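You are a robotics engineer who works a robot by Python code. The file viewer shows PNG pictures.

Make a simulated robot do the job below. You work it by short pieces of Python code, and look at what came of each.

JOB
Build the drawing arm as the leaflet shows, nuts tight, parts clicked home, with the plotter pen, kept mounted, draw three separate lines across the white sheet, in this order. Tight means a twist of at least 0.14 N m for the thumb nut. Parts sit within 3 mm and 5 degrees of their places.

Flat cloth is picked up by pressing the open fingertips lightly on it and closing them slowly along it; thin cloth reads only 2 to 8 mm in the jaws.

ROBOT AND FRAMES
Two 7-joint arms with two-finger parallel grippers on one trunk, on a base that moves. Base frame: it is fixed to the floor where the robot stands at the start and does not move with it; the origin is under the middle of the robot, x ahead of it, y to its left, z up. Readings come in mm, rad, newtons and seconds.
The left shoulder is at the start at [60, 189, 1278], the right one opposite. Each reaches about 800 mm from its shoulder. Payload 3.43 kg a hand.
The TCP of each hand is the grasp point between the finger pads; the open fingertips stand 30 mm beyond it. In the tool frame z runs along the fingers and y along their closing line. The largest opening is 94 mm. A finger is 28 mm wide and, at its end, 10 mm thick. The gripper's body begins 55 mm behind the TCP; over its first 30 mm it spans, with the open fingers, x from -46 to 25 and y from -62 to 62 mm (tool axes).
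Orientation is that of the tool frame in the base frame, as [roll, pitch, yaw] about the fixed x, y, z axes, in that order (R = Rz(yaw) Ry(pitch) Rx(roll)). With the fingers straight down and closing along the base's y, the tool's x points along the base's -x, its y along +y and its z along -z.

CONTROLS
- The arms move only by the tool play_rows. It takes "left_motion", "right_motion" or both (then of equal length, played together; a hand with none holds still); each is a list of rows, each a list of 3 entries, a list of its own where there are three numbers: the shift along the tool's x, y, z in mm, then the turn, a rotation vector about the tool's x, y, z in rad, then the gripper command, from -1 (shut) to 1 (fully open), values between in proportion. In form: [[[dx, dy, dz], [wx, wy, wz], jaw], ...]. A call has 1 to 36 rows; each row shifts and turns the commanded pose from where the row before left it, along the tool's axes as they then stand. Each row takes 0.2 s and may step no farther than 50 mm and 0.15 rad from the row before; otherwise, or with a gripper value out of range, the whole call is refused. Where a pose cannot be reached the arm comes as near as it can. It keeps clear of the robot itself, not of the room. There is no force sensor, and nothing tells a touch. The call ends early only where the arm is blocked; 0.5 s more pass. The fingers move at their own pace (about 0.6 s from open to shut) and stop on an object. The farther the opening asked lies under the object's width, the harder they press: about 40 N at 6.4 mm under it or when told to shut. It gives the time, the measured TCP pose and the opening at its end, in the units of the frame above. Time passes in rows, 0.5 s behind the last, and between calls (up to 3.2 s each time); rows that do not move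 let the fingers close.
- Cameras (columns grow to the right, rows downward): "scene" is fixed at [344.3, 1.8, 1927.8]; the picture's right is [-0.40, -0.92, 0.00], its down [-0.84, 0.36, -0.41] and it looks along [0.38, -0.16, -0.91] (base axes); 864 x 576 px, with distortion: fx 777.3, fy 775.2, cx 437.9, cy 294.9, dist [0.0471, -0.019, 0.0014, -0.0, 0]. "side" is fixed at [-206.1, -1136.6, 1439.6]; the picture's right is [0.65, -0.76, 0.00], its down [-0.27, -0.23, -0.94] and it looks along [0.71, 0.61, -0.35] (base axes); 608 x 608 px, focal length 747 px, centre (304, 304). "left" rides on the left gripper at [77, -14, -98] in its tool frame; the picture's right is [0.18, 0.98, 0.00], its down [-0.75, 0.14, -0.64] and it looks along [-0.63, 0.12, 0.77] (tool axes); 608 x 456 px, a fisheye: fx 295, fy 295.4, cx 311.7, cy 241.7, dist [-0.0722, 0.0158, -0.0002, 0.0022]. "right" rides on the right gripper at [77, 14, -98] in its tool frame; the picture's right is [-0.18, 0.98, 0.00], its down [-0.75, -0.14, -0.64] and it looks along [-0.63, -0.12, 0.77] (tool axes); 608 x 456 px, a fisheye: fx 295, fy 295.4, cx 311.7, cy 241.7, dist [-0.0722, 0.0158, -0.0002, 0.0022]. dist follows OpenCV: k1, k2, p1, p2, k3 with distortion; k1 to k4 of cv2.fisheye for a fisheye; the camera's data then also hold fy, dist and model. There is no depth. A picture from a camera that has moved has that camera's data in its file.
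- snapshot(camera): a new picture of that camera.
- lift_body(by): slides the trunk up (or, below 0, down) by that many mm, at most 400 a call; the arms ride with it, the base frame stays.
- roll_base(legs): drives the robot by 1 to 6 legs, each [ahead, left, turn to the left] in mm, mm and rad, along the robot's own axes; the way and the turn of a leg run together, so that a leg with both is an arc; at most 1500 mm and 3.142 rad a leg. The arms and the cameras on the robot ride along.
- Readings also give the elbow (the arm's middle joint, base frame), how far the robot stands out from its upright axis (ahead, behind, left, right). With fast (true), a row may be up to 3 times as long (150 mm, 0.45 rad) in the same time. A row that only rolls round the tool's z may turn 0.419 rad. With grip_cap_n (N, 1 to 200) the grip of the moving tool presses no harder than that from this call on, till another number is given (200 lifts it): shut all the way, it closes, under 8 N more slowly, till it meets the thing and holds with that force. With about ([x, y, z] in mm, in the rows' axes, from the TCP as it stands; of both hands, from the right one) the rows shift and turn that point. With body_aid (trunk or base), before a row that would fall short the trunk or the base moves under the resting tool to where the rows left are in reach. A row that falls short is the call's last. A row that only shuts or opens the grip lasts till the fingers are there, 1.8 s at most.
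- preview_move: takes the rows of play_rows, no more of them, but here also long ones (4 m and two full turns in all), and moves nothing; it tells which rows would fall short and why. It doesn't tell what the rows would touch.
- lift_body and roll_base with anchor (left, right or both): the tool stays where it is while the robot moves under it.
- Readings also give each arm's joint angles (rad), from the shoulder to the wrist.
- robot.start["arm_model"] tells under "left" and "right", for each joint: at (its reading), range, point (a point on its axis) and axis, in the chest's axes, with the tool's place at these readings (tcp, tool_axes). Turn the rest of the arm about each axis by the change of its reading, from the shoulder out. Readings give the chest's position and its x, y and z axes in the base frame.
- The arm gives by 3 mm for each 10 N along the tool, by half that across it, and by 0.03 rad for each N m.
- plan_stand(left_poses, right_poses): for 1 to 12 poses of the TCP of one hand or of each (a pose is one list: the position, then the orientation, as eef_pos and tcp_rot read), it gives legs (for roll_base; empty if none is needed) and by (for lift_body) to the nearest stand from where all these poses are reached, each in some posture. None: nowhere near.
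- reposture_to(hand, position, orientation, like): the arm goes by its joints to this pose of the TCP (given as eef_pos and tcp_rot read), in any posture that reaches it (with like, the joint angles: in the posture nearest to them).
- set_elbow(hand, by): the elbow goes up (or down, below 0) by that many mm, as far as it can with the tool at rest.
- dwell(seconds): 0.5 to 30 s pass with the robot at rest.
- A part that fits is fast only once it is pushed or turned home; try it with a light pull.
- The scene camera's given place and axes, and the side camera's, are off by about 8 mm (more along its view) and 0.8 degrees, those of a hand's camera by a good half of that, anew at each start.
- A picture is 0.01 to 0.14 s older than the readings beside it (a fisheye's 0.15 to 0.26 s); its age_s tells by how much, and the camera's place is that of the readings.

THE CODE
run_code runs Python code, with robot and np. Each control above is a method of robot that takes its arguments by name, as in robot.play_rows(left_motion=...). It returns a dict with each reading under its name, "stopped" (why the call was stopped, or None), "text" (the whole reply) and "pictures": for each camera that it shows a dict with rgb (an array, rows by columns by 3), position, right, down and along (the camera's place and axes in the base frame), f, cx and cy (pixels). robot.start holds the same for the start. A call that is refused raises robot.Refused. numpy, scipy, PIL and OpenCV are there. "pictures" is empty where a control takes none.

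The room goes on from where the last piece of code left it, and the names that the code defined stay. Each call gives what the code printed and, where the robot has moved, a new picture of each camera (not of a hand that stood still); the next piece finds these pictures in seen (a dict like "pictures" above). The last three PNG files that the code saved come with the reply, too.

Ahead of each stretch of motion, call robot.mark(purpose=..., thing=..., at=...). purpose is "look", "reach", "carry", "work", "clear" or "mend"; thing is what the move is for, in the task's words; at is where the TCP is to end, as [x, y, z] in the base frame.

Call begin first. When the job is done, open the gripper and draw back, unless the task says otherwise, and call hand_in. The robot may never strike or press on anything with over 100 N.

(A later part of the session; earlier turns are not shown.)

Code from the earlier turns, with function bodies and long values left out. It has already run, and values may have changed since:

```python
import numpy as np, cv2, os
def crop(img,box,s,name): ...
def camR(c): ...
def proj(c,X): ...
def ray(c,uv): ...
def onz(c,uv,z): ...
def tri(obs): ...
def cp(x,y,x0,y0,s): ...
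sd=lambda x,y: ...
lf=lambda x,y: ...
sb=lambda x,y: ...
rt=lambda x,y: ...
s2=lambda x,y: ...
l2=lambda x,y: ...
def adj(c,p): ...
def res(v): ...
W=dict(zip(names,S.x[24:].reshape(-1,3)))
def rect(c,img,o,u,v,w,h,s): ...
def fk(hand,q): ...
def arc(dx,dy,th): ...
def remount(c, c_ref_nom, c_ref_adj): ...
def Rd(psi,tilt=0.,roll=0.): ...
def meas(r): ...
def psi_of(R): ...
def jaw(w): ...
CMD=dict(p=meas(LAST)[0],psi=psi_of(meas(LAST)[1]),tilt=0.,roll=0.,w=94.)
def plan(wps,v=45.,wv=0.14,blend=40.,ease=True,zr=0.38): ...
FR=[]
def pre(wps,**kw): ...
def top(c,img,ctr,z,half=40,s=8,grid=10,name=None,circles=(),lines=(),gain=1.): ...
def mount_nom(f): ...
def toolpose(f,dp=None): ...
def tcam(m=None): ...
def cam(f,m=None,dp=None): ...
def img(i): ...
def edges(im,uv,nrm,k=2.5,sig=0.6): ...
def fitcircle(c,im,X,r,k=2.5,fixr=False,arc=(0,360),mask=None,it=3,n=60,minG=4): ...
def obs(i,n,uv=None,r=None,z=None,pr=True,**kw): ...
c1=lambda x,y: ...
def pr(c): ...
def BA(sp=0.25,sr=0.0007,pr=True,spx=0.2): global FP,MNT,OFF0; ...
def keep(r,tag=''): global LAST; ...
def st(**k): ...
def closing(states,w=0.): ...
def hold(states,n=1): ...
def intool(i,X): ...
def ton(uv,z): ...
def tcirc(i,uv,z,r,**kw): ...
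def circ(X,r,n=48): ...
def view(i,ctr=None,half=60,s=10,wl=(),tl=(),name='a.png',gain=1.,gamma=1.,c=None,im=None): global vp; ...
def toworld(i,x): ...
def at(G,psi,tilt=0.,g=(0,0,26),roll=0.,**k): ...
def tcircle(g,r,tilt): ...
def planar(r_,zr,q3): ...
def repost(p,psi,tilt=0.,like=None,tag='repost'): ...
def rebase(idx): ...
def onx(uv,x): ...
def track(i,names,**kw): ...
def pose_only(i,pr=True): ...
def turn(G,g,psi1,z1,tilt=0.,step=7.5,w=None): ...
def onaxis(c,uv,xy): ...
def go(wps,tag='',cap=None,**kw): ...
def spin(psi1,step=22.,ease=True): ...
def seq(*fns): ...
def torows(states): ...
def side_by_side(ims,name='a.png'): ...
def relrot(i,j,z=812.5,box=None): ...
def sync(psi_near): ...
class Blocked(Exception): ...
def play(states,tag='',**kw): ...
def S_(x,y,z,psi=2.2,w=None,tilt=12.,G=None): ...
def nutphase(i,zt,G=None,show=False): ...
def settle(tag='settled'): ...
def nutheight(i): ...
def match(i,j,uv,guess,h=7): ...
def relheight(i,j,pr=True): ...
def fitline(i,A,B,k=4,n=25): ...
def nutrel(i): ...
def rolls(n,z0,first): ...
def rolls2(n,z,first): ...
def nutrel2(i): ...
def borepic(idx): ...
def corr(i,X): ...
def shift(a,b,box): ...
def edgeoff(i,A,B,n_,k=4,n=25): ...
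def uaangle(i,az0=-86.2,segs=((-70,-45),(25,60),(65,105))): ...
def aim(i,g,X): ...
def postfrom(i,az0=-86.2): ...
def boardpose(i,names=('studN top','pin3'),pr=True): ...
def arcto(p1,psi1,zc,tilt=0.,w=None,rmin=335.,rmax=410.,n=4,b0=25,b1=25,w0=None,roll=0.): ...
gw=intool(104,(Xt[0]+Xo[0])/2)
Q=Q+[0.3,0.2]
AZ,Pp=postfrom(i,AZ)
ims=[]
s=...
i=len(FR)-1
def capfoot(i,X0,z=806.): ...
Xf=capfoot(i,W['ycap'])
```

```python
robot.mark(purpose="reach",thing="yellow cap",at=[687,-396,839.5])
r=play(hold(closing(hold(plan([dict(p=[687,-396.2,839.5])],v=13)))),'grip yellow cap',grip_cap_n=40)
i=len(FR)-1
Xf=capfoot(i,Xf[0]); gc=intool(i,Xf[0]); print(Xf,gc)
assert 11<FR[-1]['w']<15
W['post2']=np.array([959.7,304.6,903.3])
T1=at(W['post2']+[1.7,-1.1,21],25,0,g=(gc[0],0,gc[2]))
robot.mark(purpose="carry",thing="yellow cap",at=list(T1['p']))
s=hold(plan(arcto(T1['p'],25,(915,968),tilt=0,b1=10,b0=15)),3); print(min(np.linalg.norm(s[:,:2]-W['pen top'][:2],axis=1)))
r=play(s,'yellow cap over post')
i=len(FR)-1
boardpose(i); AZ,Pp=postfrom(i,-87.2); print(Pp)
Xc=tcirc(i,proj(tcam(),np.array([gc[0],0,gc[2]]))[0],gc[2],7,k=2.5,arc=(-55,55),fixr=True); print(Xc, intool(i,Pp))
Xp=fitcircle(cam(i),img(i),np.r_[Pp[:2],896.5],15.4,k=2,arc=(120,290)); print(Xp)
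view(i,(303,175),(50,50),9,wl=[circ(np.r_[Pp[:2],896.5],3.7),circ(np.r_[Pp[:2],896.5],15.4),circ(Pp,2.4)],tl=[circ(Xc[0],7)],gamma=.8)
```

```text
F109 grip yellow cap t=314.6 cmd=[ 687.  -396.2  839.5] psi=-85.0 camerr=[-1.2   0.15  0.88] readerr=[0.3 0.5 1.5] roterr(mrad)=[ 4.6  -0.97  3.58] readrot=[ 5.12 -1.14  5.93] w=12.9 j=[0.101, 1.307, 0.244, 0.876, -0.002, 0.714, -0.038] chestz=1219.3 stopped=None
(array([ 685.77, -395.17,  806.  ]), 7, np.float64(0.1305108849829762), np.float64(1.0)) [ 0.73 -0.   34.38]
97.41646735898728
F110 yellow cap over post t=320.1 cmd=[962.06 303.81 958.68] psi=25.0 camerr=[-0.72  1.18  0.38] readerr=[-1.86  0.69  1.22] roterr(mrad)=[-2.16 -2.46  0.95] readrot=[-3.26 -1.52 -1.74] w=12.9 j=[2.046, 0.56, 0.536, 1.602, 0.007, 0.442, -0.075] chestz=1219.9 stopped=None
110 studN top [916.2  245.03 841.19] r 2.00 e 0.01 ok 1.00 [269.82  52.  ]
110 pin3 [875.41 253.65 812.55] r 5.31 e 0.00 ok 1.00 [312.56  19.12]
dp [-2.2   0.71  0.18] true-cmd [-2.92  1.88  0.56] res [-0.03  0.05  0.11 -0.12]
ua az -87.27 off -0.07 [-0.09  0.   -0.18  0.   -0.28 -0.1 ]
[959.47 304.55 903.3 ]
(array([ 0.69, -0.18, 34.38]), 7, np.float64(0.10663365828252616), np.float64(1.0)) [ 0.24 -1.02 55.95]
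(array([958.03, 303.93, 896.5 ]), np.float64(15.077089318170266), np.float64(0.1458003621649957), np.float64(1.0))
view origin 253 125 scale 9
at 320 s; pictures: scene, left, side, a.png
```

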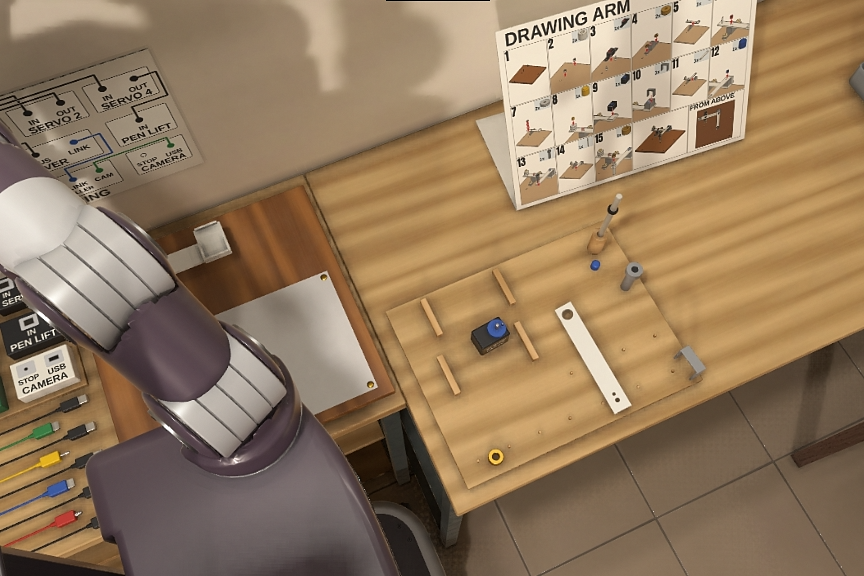

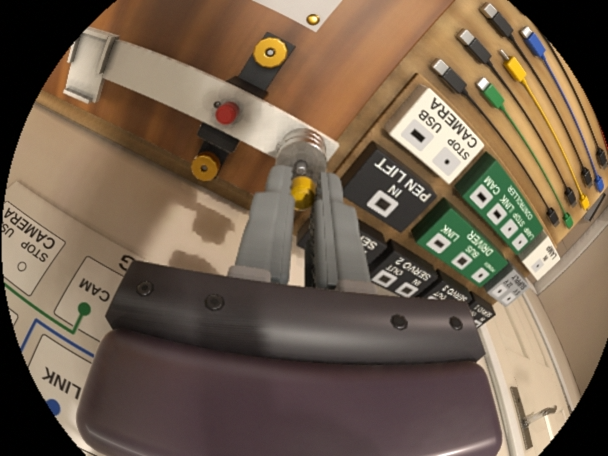

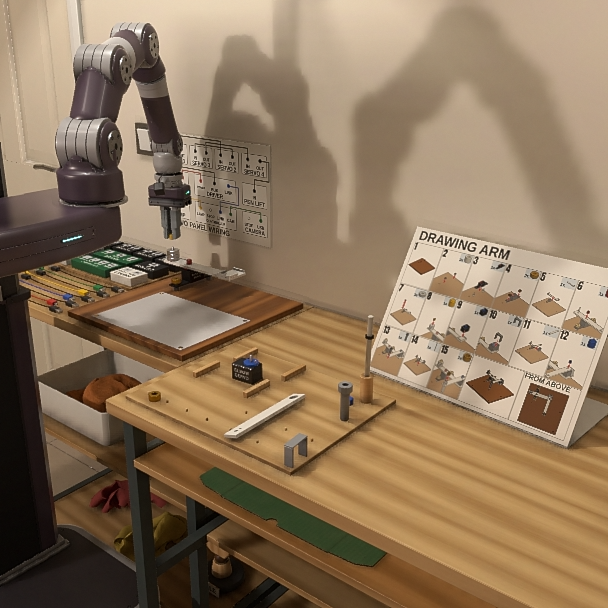

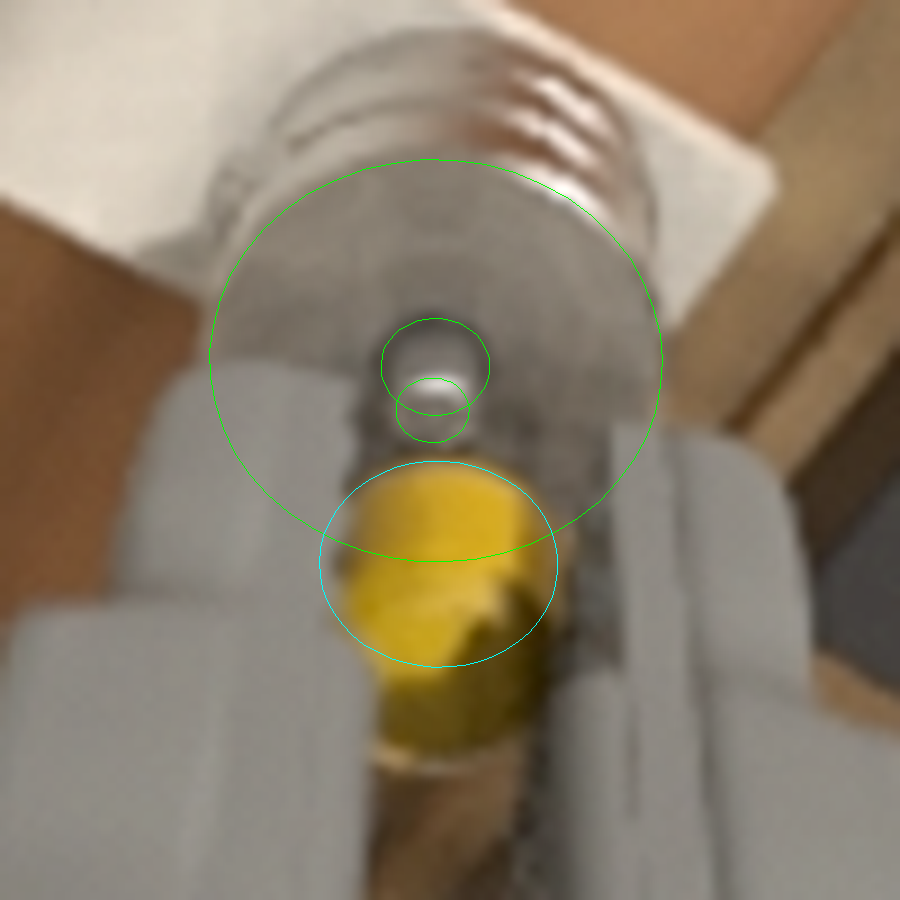

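```python
W['post2']=np.array([959.45,304.55,903.3]); gc=np.array([0.7,-0.05,34.4])
Q=np.array([961.9,303.7])
robot.mark(purpose="carry",thing="yellow cap",at=[Q[0],Q[1],931])
r=play(hold(np.array([st(p=np.r_[Q,z]) for z in (954,947,941.5,939)]),3),'yellow cap near')
i=len(FR)-1
boardpose(i); print(toworld(i,gc),W['post2'])
```

```text
F111 yellow cap near t=321.6 cmd=[961.9 303.7 939. ] psi=25.0 camerr=[-2.95  0.55 -0.3 ] readerr=[-2.1  1.8  1. ] roterr(mrad)=[-3.62  0.55  1.01] readrot=[-2.41 -3.33  0.26] w=12.9 j=[2.046, 0.611, 0.553, 1.576, 0.009, 0.403, -0.077] chestz=1219.9 stopped=None
111 studN top [916.2  245.03 841.19] r 2.02 e 0.01 ok 1.00 [267.4   53.99]
111 pin3 [875.3  253.64 812.55] r 5.30 e 0.02 ok 1.00 [314.27  17.94]
dp [0.5  0.36 0.13] true-cmd [-2.45  0.91 -0.17] res [-0.04  0.05  0.04 -0.03]
[958.81 304.14 904.44] [959.45 304.55 903.3 ]
at 322 s; pictures: scene, left, side
```

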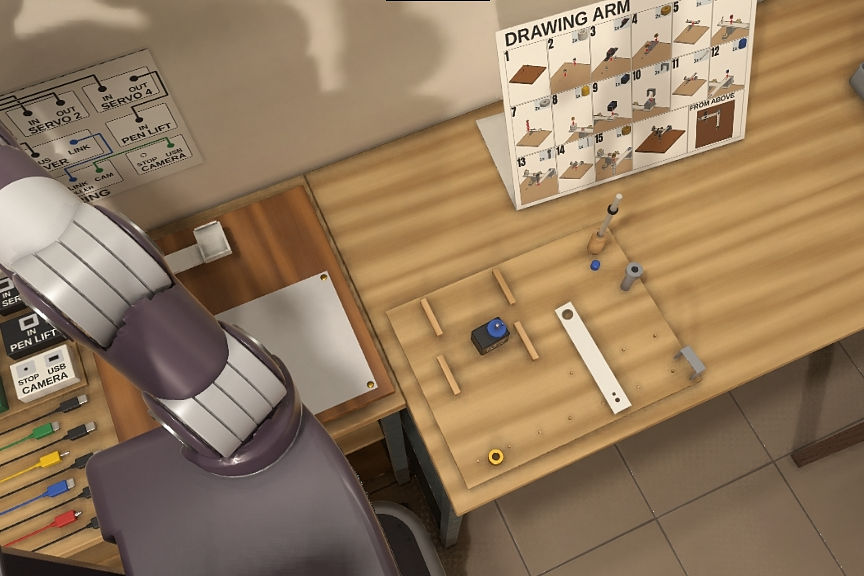

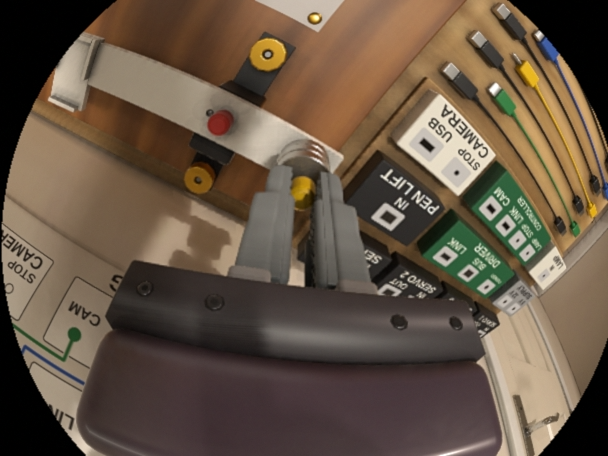

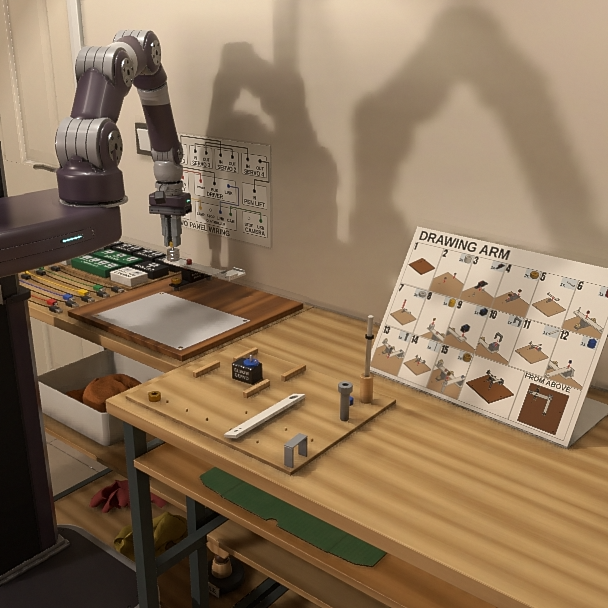

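```python
Q=Q+[0.55,0.35]
robot.mark(purpose="work",thing="yellow cap",at=[Q[0],Q[1],931])
r=play(hold(np.array([st(p=np.r_[Q,z]) for z in (938.7,936.5,934,931.5,929,926.5,924.3)]),3),'yellow cap pressed')
i=len(FR)-1
boardpose(i); print(toworld(i,gc),W['post2'])
zs=toolpose(FR[i])[0][2]
if zs<932.5:
    r=play(hold(np.array([st(p=np.r_[Q,z]) for z in (928,zs,zs+1.6)]),3),'yellow cap pull')
    i=len(FR)-1
    boardpose(i); print(toworld(i,gc),W['post2'])
side_by_side([view(j,(303,180),(40,50),8,gamma=.8,name=None) for j in (i-1,i)])
```

```text
F112 yellow cap pressed t=323.7 cmd=[962.45 304.05 924.3 ] psi=25.0 camerr=[-1.75  1.89  7.96] readerr=[-0.35  1.65  9.5 ] roterr(mrad)=[-2.76 -4.42 -0.45] readrot=[-2.05 -6.47  0.25] w=12.9 j=[2.044, 0.637, 0.555, 1.555, 0.009, 0.389, -0.075] chestz=1219.0 stopped=None
112 studN top [916.27 245.03 841.19] r 2.05 e 0.01 ok 1.00 [266.47  51.74]
112 pin3 [875.23 253.69 812.55] r 5.29 e 0.10 ok 1.00 [315.23  14.6 ]
dp [ 0.23 -0.7  -0.11] true-cmd [-1.52  1.19  7.85] res [ 0.04 -0.02 -0.07  0.01]
[960.47 304.8  897.75] [959.45 304.55 903.3 ]
F113 yellow cap pull t=325.1 cmd=[962.45 304.05 933.75] psi=25.0 camerr=[-1.27  0.54  1.69] readerr=[-0.85  0.45  0.95] roterr(mrad)=[-4.03 -0.29 -2.33] readrot=[-3.32 -3.75 -0.74] w=12.9 j=[2.046, 0.625, 0.555, 1.564, 0.009, 0.398, -0.077] chestz=1220.1 stopped=None
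113 studN top [916.24 244.99 841.19] r 2.05 e 0.02 ok 1.00 [267.7   52.67]
113 pin3 [875.29 253.72 812.55] r 5.27 e 0.09 ok 1.00 [315.41  16.24]
dp [-0.31 -0.07 -0.02] true-cmd [-1.58  0.47  1.67] res [ 0.06  0.05 -0.05 -0.07]
[960.27 304.04 901.02] [959.45 304.55 903.3 ]
view origin 263 130 scale 8
view origin 263 130 scale 8
at 325 s; pictures: scene, left, side, a.png
```

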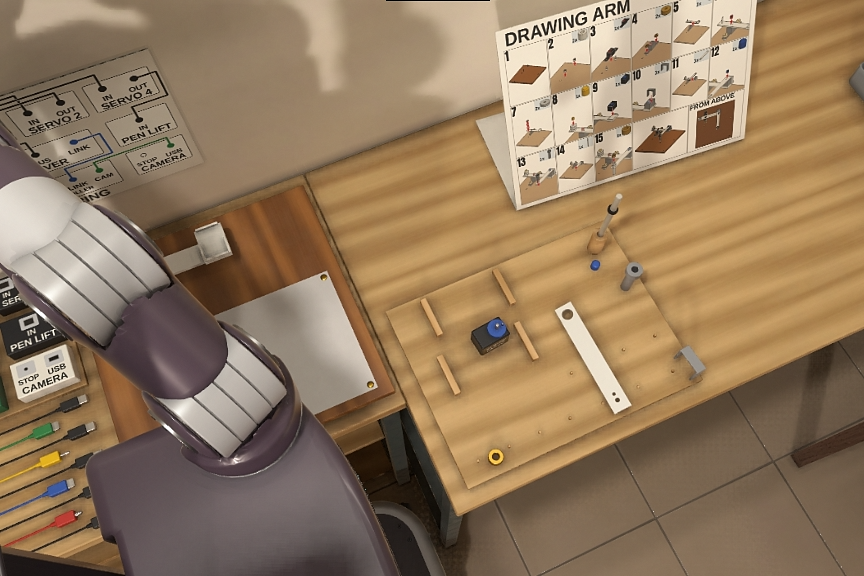

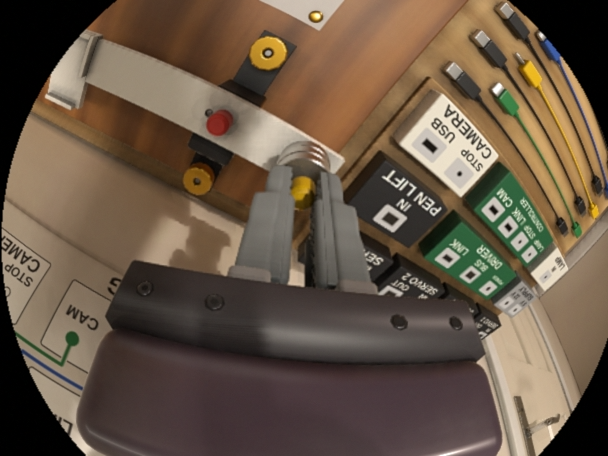

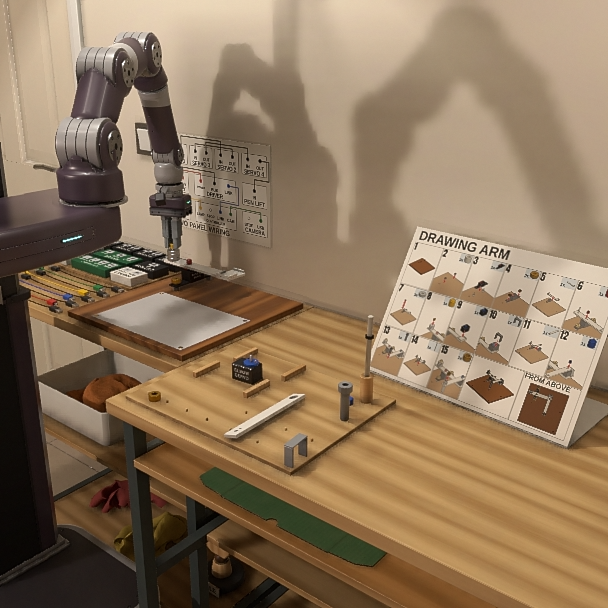

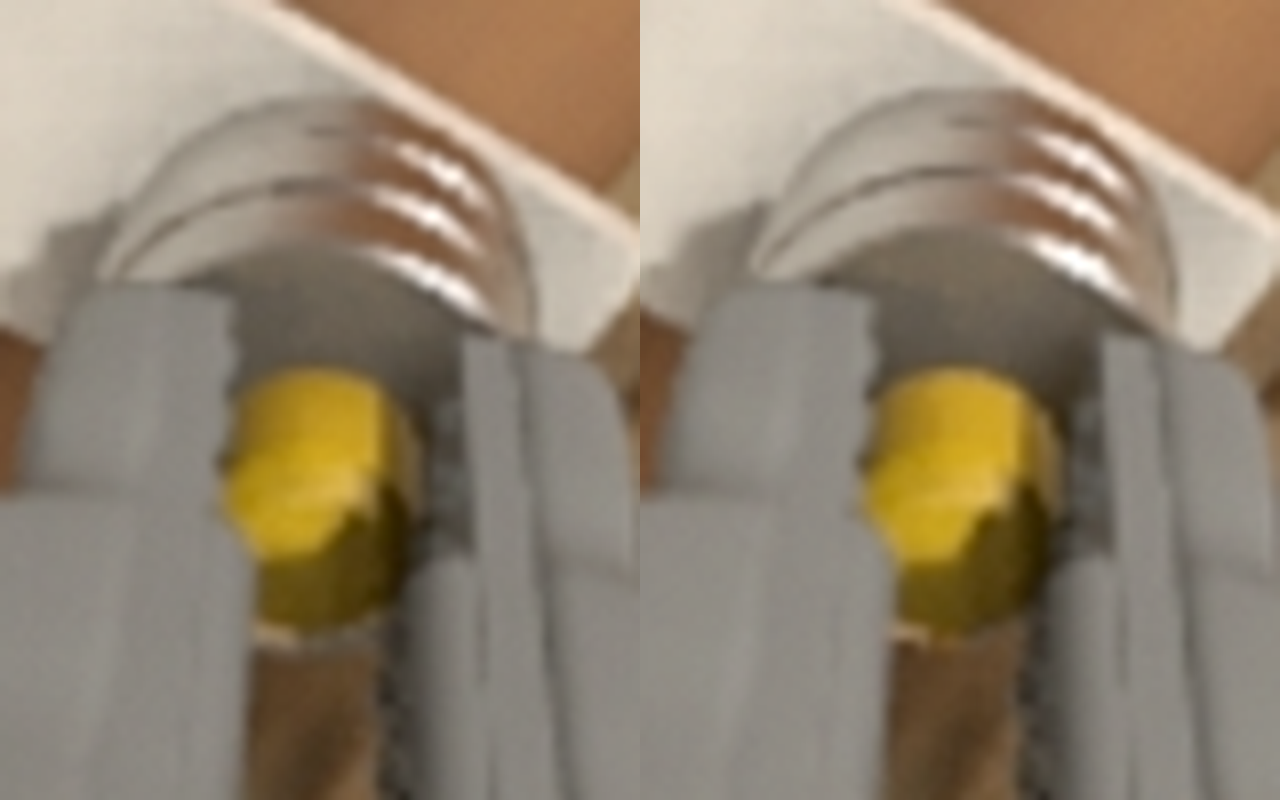

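```python
r=play(hold(np.array([st(p=np.r_[Q,z]) for z in (938,944,947)]),3),'yellow cap clear')
i=len(FR)-1
boardpose(i); AZ,Pp=postfrom(i,-88); print(Pp,toworld(i,gc))
Xc=tcirc(i,proj(tcam(),gc)[0],gc[2],7,k=2.5,arc=(-55,55),fixr=True); print(Xc, intool(i,Pp))
for j in (111,112,113): print(j,postfrom(j,-87.7),toworld(j,gc))
view(i,(303,175),(50,50),9,wl=[circ(np.r_[Pp[:2],896.5],3.7),circ(np.r_[Pp[:2],896.5],15.4),circ(Pp,2.4)],tl=[circ(Xc[0],7)],gamma=.8)
```

```text
F114 yellow cap clear t=326.4 cmd=[962.45 304.05 947.  ] psi=25.0 camerr=[-1.76 -0.07  0.69] readerr=[-1.35  1.15  1.7 ] roterr(mrad)=[-3.72 -0.84 -1.4 ] readrot=[-3.32 -3.75 -0.74] w=12.9 j=[2.044, 0.593, 0.545, 1.58, 0.009, 0.424, -0.075] chestz=1220.1 stopped=None
114 studN top [916.18 244.99 841.19] r 2.04 e 0.02 ok 1.00 [270.92  50.66]
114 pin3 [875.29 253.67 812.55] r 5.29 e 0.04 ok 1.00 [315.8   16.51]
dp [1.11 0.68 0.08] true-cmd [-0.65  0.61  0.77] res [ 0.    0.09 -0.   -0.05]
ua az -88.28 off -0.00 [ 0.    0.27 -0.35 -0.09 -0.54 -0.29]
[960.56 304.59 903.3 ] [961.22 304.2  913.37]
(array([ 0.82,  0.04, 34.4 ]), 7, np.float64(0.12567324407955363), np.float64(1.0)) [ 1.12  0.63 44.46]
ua az -87.20 off -0.01 [-0.33 -0.18  0.25  0.45  0.62  0.85]
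111 (np.float64(-87.19716791524648), array([959.45, 304.55, 903.3 ])) [958.81 304.14 904.44]
ua az -88.31 off 0.34 [ 0.4   0.86 -0.32  0.09 -0.77 -0.37]
112 (np.float64(-88.31232093354116), array([960.93, 304.6 , 903.3 ])) [960.47 304.8  897.75]
ua az -88.30 off 0.22 [ 0.32  0.7  -0.41 -0.09 -0.87 -0.47]
113 (np.float64(-88.30244591816425), array([960.8, 304.6, 903.3])) [960.27 304.04 901.02]
view origin 253 125 scale 9
at 326 s; pictures: scene, left, side, a.png
```

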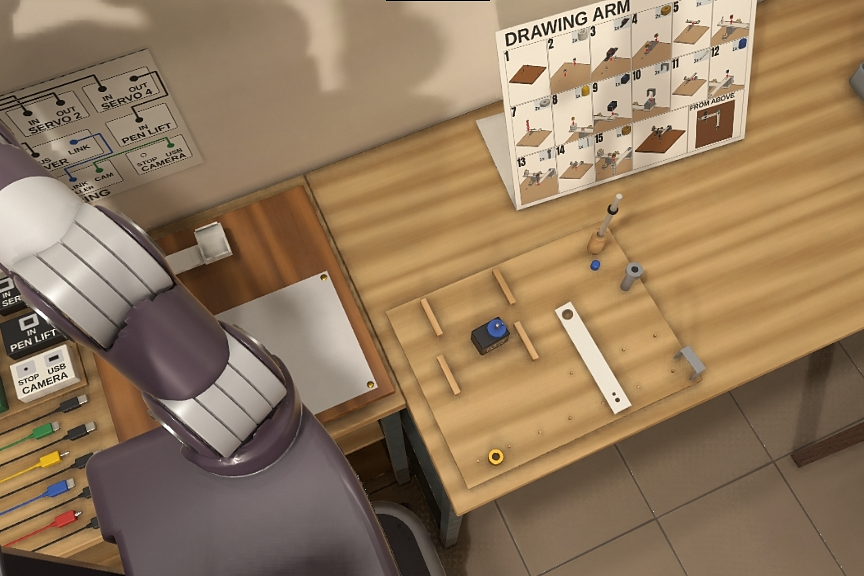

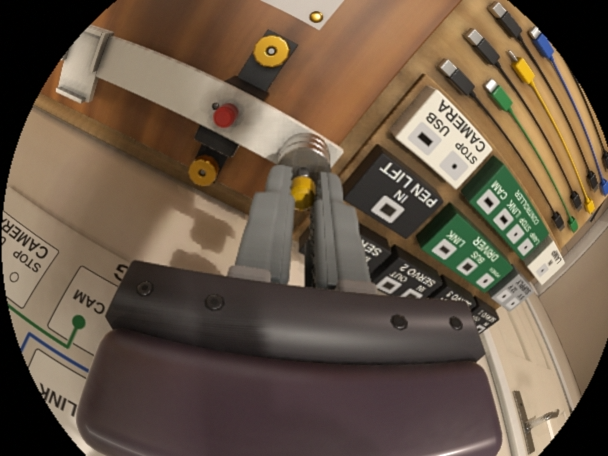

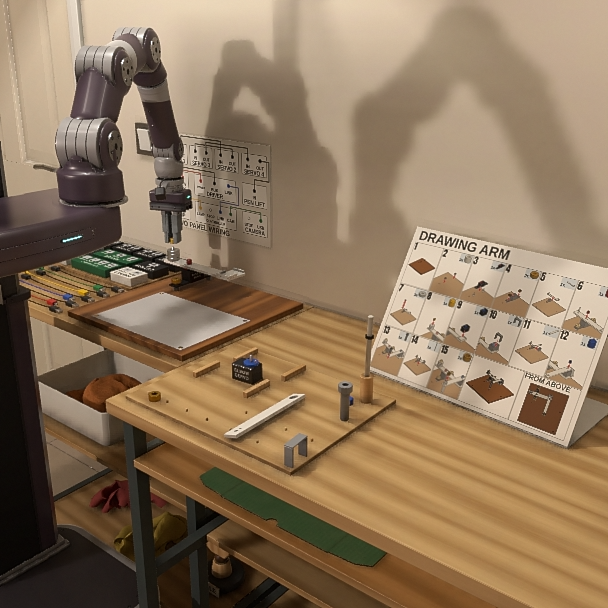

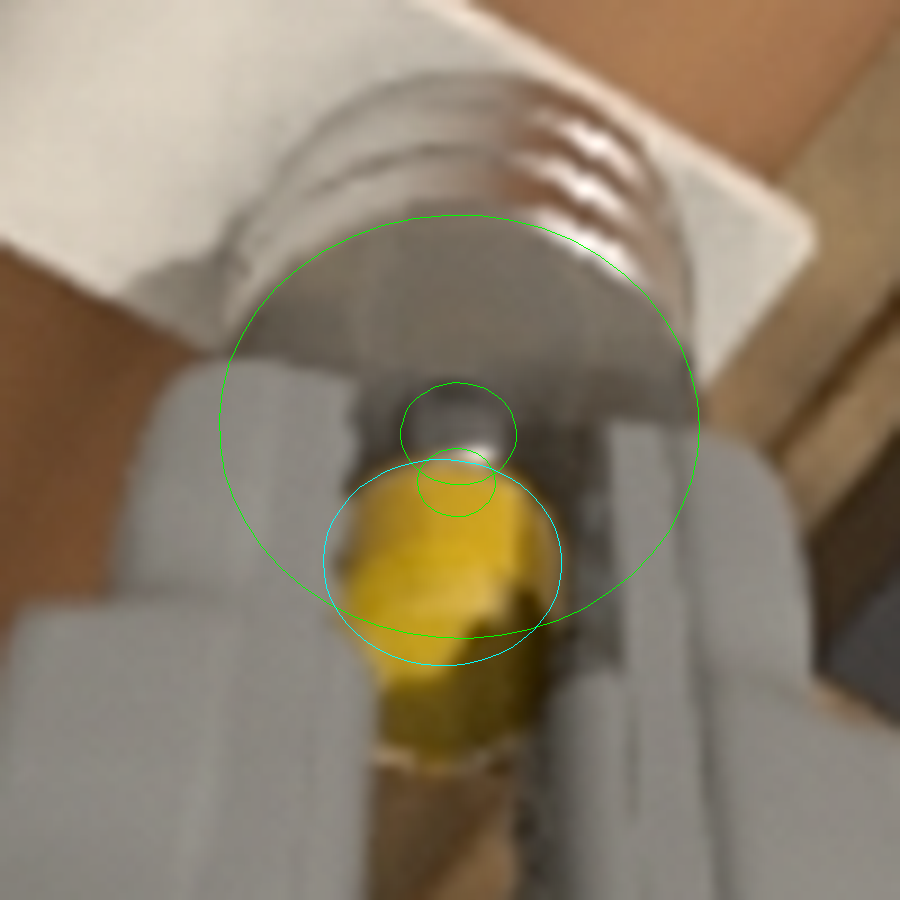

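```python
W['post2']=np.array([960.6,304.6,903.3]); gc=np.array([0.75,-0.03,34.4])
Q=Q+[0.7,0.1]
r=play(hold(np.array([st(p=np.r_[Q,z]) for z in (944.5,941.5,939.5)]),3),'yellow cap near 2')
i=len(FR)-1
boardpose(i); AZ,Pp=postfrom(i,-88.3); print(Pp,toworld(i,gc))
```

```text
F115 yellow cap near 2 t=327.6 cmd=[963.15 304.15 939.5 ] psi=25.0 camerr=[-2.52  0.48  0.04] readerr=[-1.25  1.35  1.1 ] roterr(mrad)=[-3.49 -1.47 -0.94] readrot=[-3.32 -3.75 -0.74] w=12.9 j=[2.044, 0.613, 0.55, 1.569, 0.009, 0.41, -0.075] chestz=1220.1 stopped=None
115 studN top [916.13 245.03 841.19] r 2.07 e 0.12 ok 1.00 [269.15  51.36]
115 pin3 [875.39 253.66 812.55] r 5.24 e 0.01 ok 1.00 [315.62  16.  ]
dp [0.77 0.07 0.36] true-cmd [-1.75  0.55  0.39] res [-0.08  0.13  0.09 -0.13]
ua az -88.24 off -0.09 [-0.25  0.   -0.17  0.09 -0.09  0.1 ]
[960.42 304.59 903.3 ] [960.78 304.24 905.5 ]
at 328 s; pictures: scene, left, side
```

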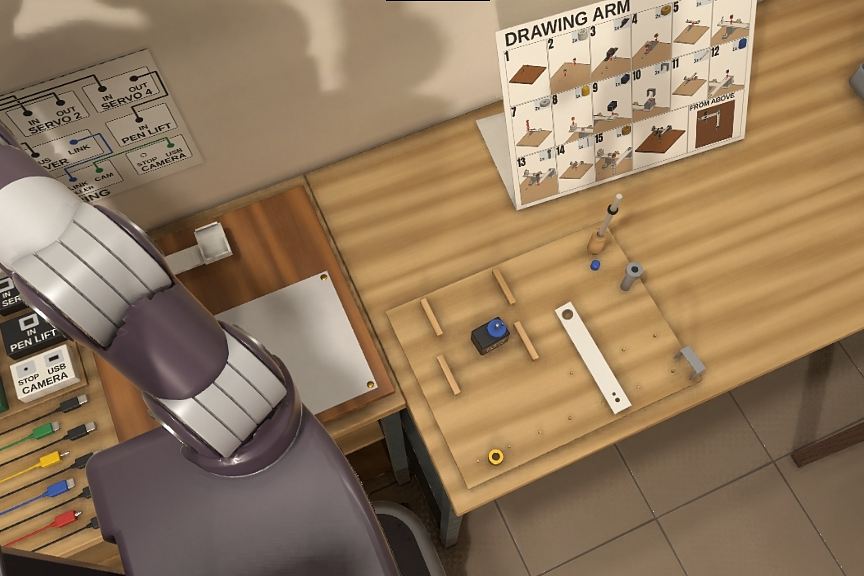

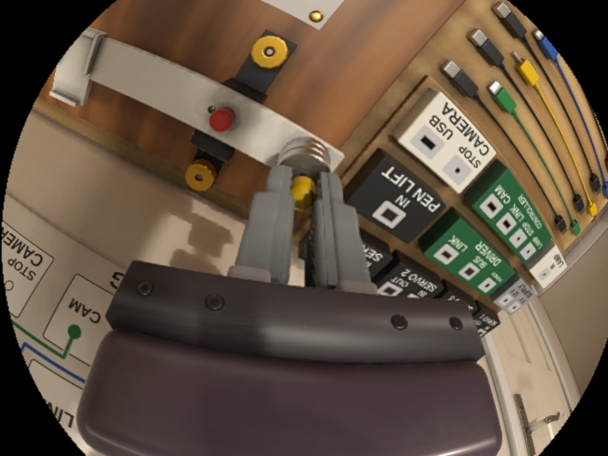

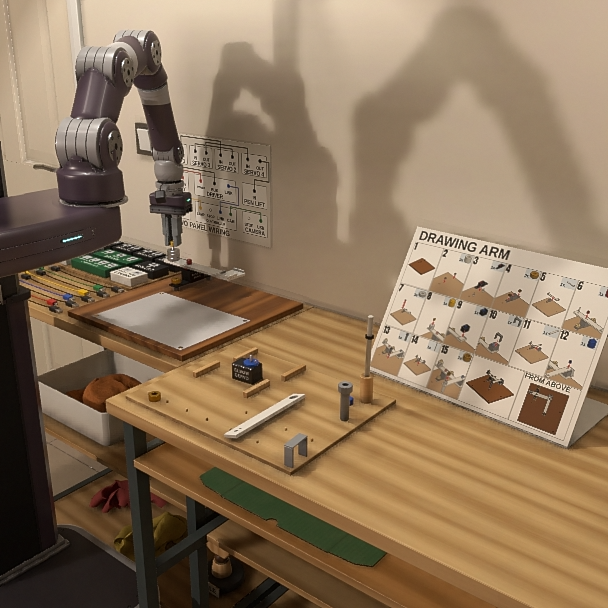

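```python
Q=Q+[-0.15,0.3]
r=play(hold(np.array([st(p=np.r_[Q,z]) for z in (938.7,936.5,934,931.5,929,926.5,924,922.3)]),3),'yellow cap pressed 2')
i=len(FR)-1
boardpose(i); print(toworld(i,gc),postfrom(i,-88.3))
zs=toolpose(FR[i])[0][2]
if zs<932.5:
    r=play(hold(np.array([st(p=np.r_[Q,z]) for z in (926,930,zs+1.2)]),3),'yellow cap pull 2')
    i=len(FR)-1
    boardpose(i); print(toworld(i,gc))
side_by_side([view(j,(303,180),(40,50),6,gamma=.8,name=None) for j in (112,i-1,i)])
```

```text
F116 yellow cap pressed 2 t=329.9 cmd=[963.   304.45 922.3 ] psi=25.0 camerr=[-1.33  0.68  8.84] readerr=[0.7  0.45 9.9 ] roterr(mrad)=[-3.83 -6.44 -2.06] readrot=[-2.54 -7.8  -1.76] w=12.9 j=[2.044, 0.642, 0.555, 1.548, 0.012, 0.394, -0.08] chestz=1218.9 stopped=None
116 studN top [916.21 245.01 841.19] r 2.08 e 0.11 ok 1.00 [267.2   50.41]
116 pin3 [875.31 253.69 812.55] r 5.28 e 0.10 ok 1.00 [316.07  13.43]
dp [0.25 0.14 0.1 ] true-cmd [-1.08  0.82  8.94] res [ 0.01  0.07 -0.01 -0.07]
ua az -89.20 off 0.10 [ 0.39  0.69 -0.72 -0.44 -1.36 -1.1 ]
[961.47 304.79 896.83] (np.float64(-89.2028411602372), array([961.6 , 304.62, 903.3 ]))
F117 yellow cap pull 2 t=331.2 cmd=[963.   304.45 932.44] psi=25.0 camerr=[-2.69  1.2  -0.6 ] readerr=[ 0.6   0.25 -0.04] roterr(mrad)=[-4.23 -1.92  0.48] readrot=[-2.77 -0.19 -2.74] w=12.9 j=[2.044, 0.634, 0.557, 1.557, 0.007, 0.394, -0.075] chestz=1219.6 stopped=None
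117 studN top [916.19 245.05 841.19] r 2.09 e 0.11 ok 1.00 [267.1   51.17]
117 pin3 [875.3  253.63 812.55] r 5.29 e 0.01 ok 1.00 [315.62  14.41]
dp [ 1.25 -0.33  0.21] true-cmd [-1.44  0.87 -0.4 ] res [-0.07  0.05  0.05 -0.03]
[960.96 304.83 897.64]
view origin 263 130 scale 6
view origin 263 130 scale 6
view origin 263 130 scale 6
at 331 s; pictures: scene, left, side, a.png
```

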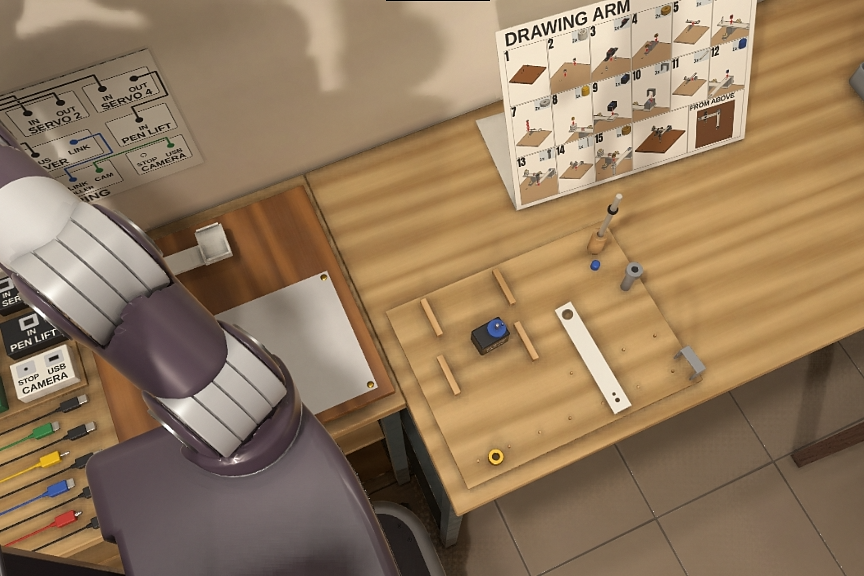

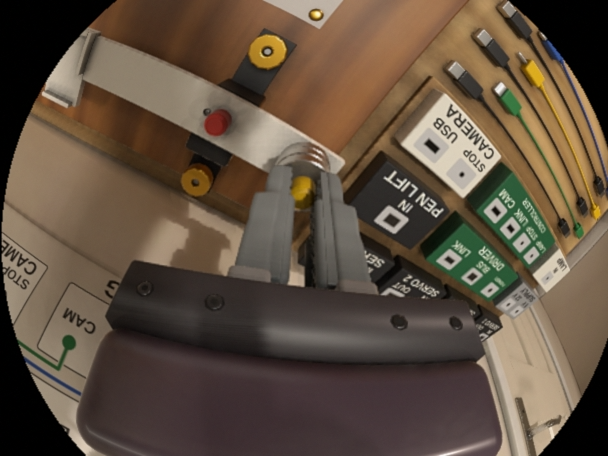

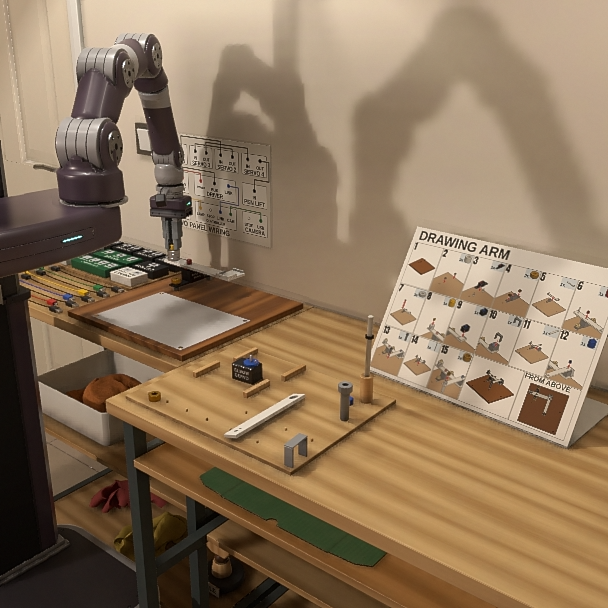

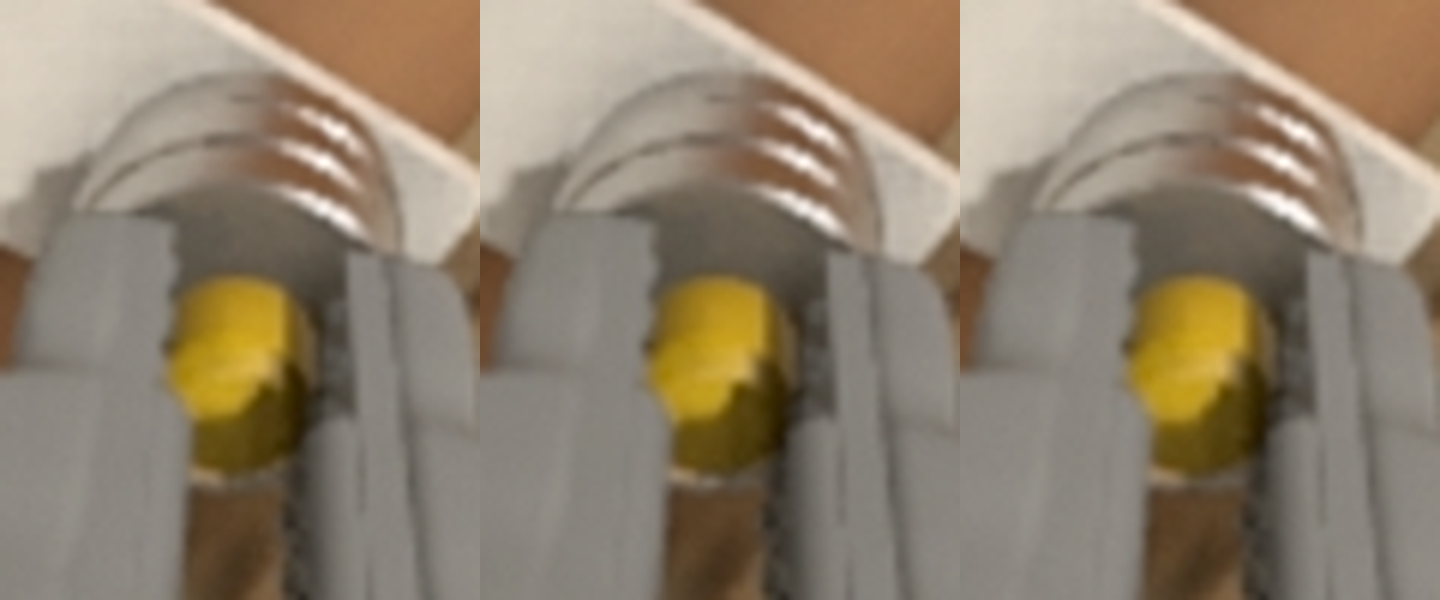

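```python
side_by_side([view(47,(280,70),(95,70),5,name=None),view(80,(120,125),(50,70),5,name=None)],'a.png')
side_by_side([view(97,(390,60),(60,60),6,name=None),view(90,(555,120),(50,60),6,name=None),view(70,(200,195),(50,60),6,name=None)],'b.png')
print(FR[47]['tag'],FR[47]['cmd']['p'],FR[46]['cmd']['p'])
```

```text
view origin 185 0 scale 5
view origin 70 55 scale 5
view origin 330 0 scale 6
view origin 505 60 scale 6
view origin 150 135 scale 6
grip nutB [ 787.17 -379.66  840.12] [ 789.14 -377.93  871.52]
at 331 s; pictures: a.png, b.png
```

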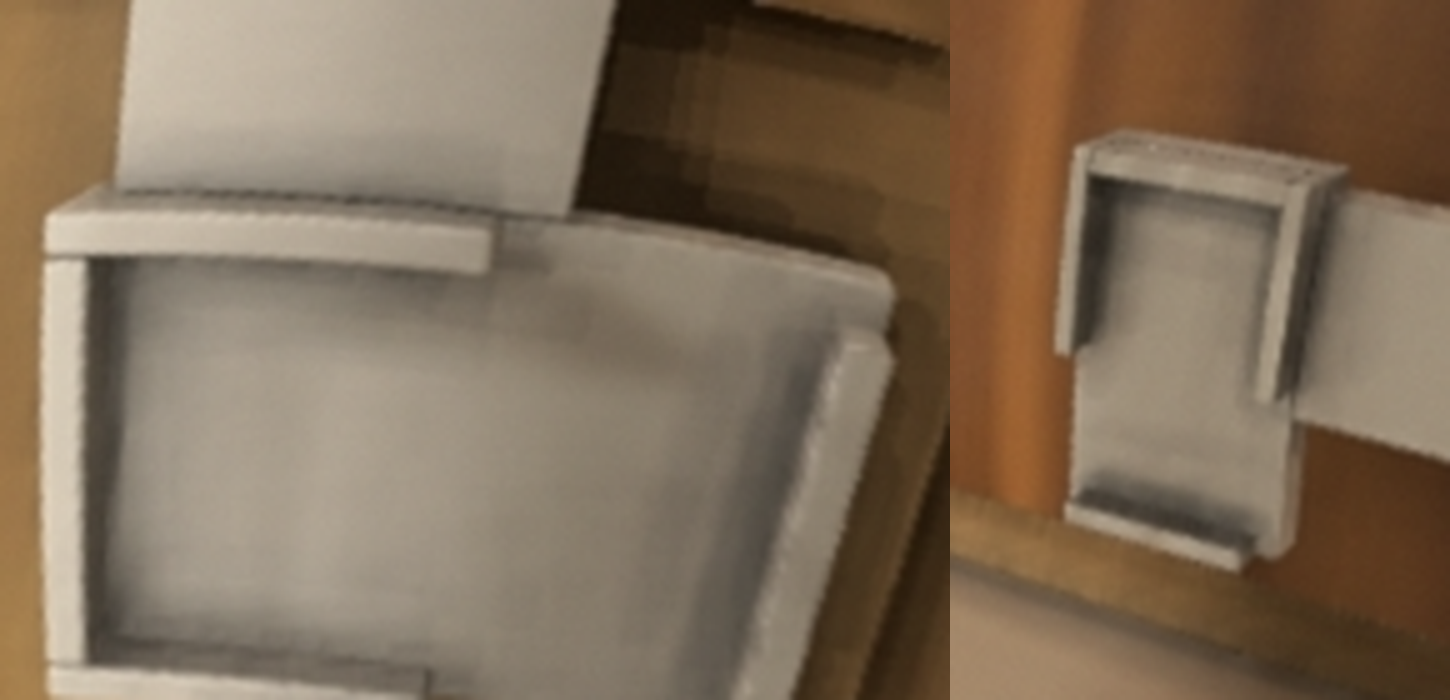

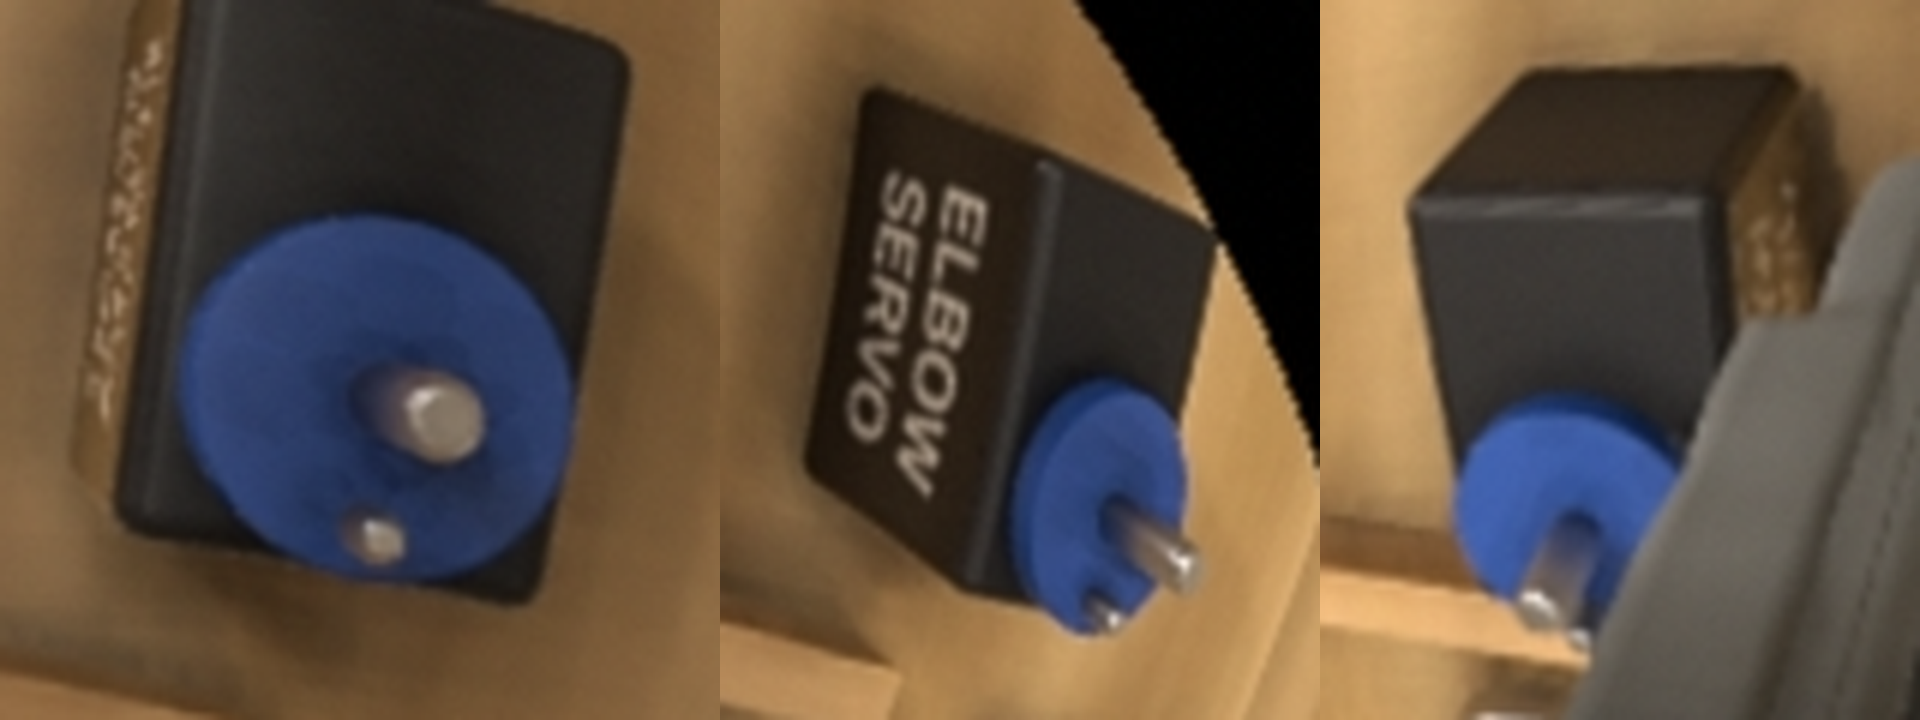

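```python
from scipy.optimize import least_squares
def armX(S0,az,z0,u,n,h):
    a=np.radians(az); return np.array([S0[0]+u*np.cos(a)-n*np.sin(a),S0[1]+u*np.sin(a)+n*np.cos(a),z0+h])
az80=postfrom(80,-87.4)[0]
P47=lambda x,y:cp(x,y,185,0,5); P80=lambda x,y:cp(x-950,y,70,55,5); P46=lambda x,y:np.array([x/2-.25,y/2-.25])
picks=[(47,P47(47,217),'u0-t','n0-t'),(47,P47(47,255),'u0','n0-t'),(47,P47(490,228),'u0-t','nS'),(47,P47(488,274),'u0','nS'),(47,P47(86,258),'u0','n0'),(47,P47(84,662),'u1','n0'),(47,P47(427,672),'u1','nS'),(47,P47(845,340),'u0','n1'),(47,P47(892,358),'u0','n1+t'),
(80,P80(1075,152),'u1+t','n0-t'),(80,P80(1055,352),'u1+t','nS'),(80,P80(1071,354),'u1','nS'),(80,P80(1259,398),'u0','nS'),(80,P80(1277,400),'u0-t','nS'),(80,P80(1308,187),'u0-t','n0-t'),(80,P80(1066,515),'u1','n1+t'),(80,P80(1238,570),'u0','n1+t'),
(46,P46(427,219),'u1+t','n0-t'),(46,P46(548,229),'u1+t','nS'),(46,P46(571,83),'u0','nS'),(46,P46(433,64),'u0-t','n0-t'),(46,P46(664,236),'u1','n1+t')]
nm=['u0','u1','n0','n1','t','nS','h']
def f(v):
    d=dict(zip(nm,v)); out=[]
    for j,uv,a,b in picks:
        X=armX(W['sshaft'],az80,869.3,eval(a,d),eval(b,d),d['h']) if j==80 else armX(W['ua hole']+np.r_[v[7:9] if j==47 else v[9:11],0],-88.2,823.65,eval(a,d),eval(b,d),d['h'])
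        out+=list(proj(cam(j),X)[0]-uv)
    return np.r_[out,v[7:]*.3]
s_=least_squares(f,[119,151,-16,36,3,16,8,0,0,0,0],loss='soft_l1',f_scale=.5); PK=dict(zip(nm,s_.x)); print({k:round(v,2) for k,v in PK.items()},s_.x[7:],np.round(s_.fun,1))
c=cam(97); Xh=fitcircle(c,img(97),onz(c,cp(378,398,330,0,6),844.4),14,k=3); Xs=fitcircle(c,img(97),onz(c,cp(443,418,330,0,6),857.3),2.4,k=2); Xp=fitcircle(c,img(97),onz(c,cp(382,540,330,0,6),849.2),1.5,k=2); print(Xh,Xs,Xp)
for uv in ((118,525),(528,603),(630,60)): print(onz(c,cp(*uv,330,0,6),840.5))
```

```text
ua az -86.88 off -0.21 [ 0.   -1.06  0.17  0.55  0.25  0.65]
{'u0': np.float64(118.61), 'u1': np.float64(153.75), 'n0': np.float64(-16.34), 'n1': np.float64(35.56), 't': np.float64(3.24), 'nS': np.float64(11.38), 'h': np.float64(4.74)} [0.48 0.61 0.73 1.09] [ 0.1 -0.7 -0.3 -0.1  0.4  1.3 -0.7  0.5  0.4 -0.9  0.1 -0.2 -0.9  4.6  0.1  0.3 -0.  -1.   0.1 -1.   0.3 -0.1  0.2  0.1 -0.7 -0.1 -0.6  0.4 -0.2 -0.5  0.2
  1.2  0.6  0.3 -0.3 -0.7 -0.   0.1  0.1  1.   0.7 -0.3 -0.8  0.1  0.1  0.2  0.2  0.3]
(array([ 692.84, -234.73,  844.4 ]), np.float64(13.966051115034913), np.float64(0.13448503232146208), np.float64(1.0)) (array([ 693.13, -234.8 ,  857.3 ]), np.float64(2.594276819263704), np.float64(0.2982351565490503), np.float64(1.0)) (array([ 694.52, -244.67,  849.2 ]), np.float64(1.35161561489978), np.float64(0.21451554898380698), np.float64(1.0))
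[ 678.52 -250.43  840.5 ]
[ 709.38 -245.95  840.5 ]
[ 703.32 -200.29  840.5 ]
at 331 s; pictures: none, as the robot has not moved
```

```python
robot.mark(purpose="reach",thing="elbow servo",at=[691.6,-226,896])
s=seq(lambda:np.array([st(p=np.r_[Q,931.2]),st(p=np.r_[Q,931.2],w=24),st(p=np.r_[Q,931.2],w=24)]),lambda:hold(plan(arcto([691.8,-226.2,896],8,(965,930),tilt=0,w=64,rmin=345,b0=18)),3))
print(robot.preview_move(left_motion=torows(s))['text'])
r=play(s,'over elbow servo')
i=len(FR)-1; c=cam(i)
Xh=fitcircle(c,img(i),[693,-235.2,844.4],14,k=5); Xs=fitcircle(c,img(i),np.r_[Xh[0][:2],857.3],2.4,k=2); print(Xh,Xs,intool(i,Xh[0]))
def boxl(S0,az,z,a=(-34.3,15),b=16):
    return np.array([armX(S0,az,z,u,n,0) for u,n in ((a[0],-b),(a[1],-b),(a[1],b),(a[0],b),(a[0],-b))])
def dense(L,n=12): return np.vstack([np.linspace(a,b,n) for a,b in zip(L[:-1],L[1:])])
view(i,(303,170),(110,80),6,wl=[circ(Xh[0],14),dense(boxl(Xh[0],-82,841)),dense(boxl(Xh[0],-82,806))],gamma=.7)
```

```text
every row is in reach
F118 over elbow servo t=337.1 cmd=[ 691.8 -226.2  896. ] psi=8.0 camerr=[-1.33  0.61 -1.32] readerr=[-0.2  1.4  0.8] roterr(mrad)=[1.05 0.66 2.05] readrot=[ 0.45  1.07 -0.03] w=64.0 j=[0.182, 0.625, 0.665, 1.627, -0.002, 0.225, 1.501] chestz=1218.7 stopped=None
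(array([ 691.36, -236.31,  844.4 ]), np.float64(14.380673462121594), np.float64(0.1643991592731755), np.float64(1.0)) (array([ 691.74, -236.36,  857.3 ]), np.float64(2.8221671874971843), np.float64(0.2136787707036014), np.float64(1.0)) [  0.61 -10.79  50.26]
view origin 193 90 scale 6
at 337 s; pictures: scene, left, side, a.png
```

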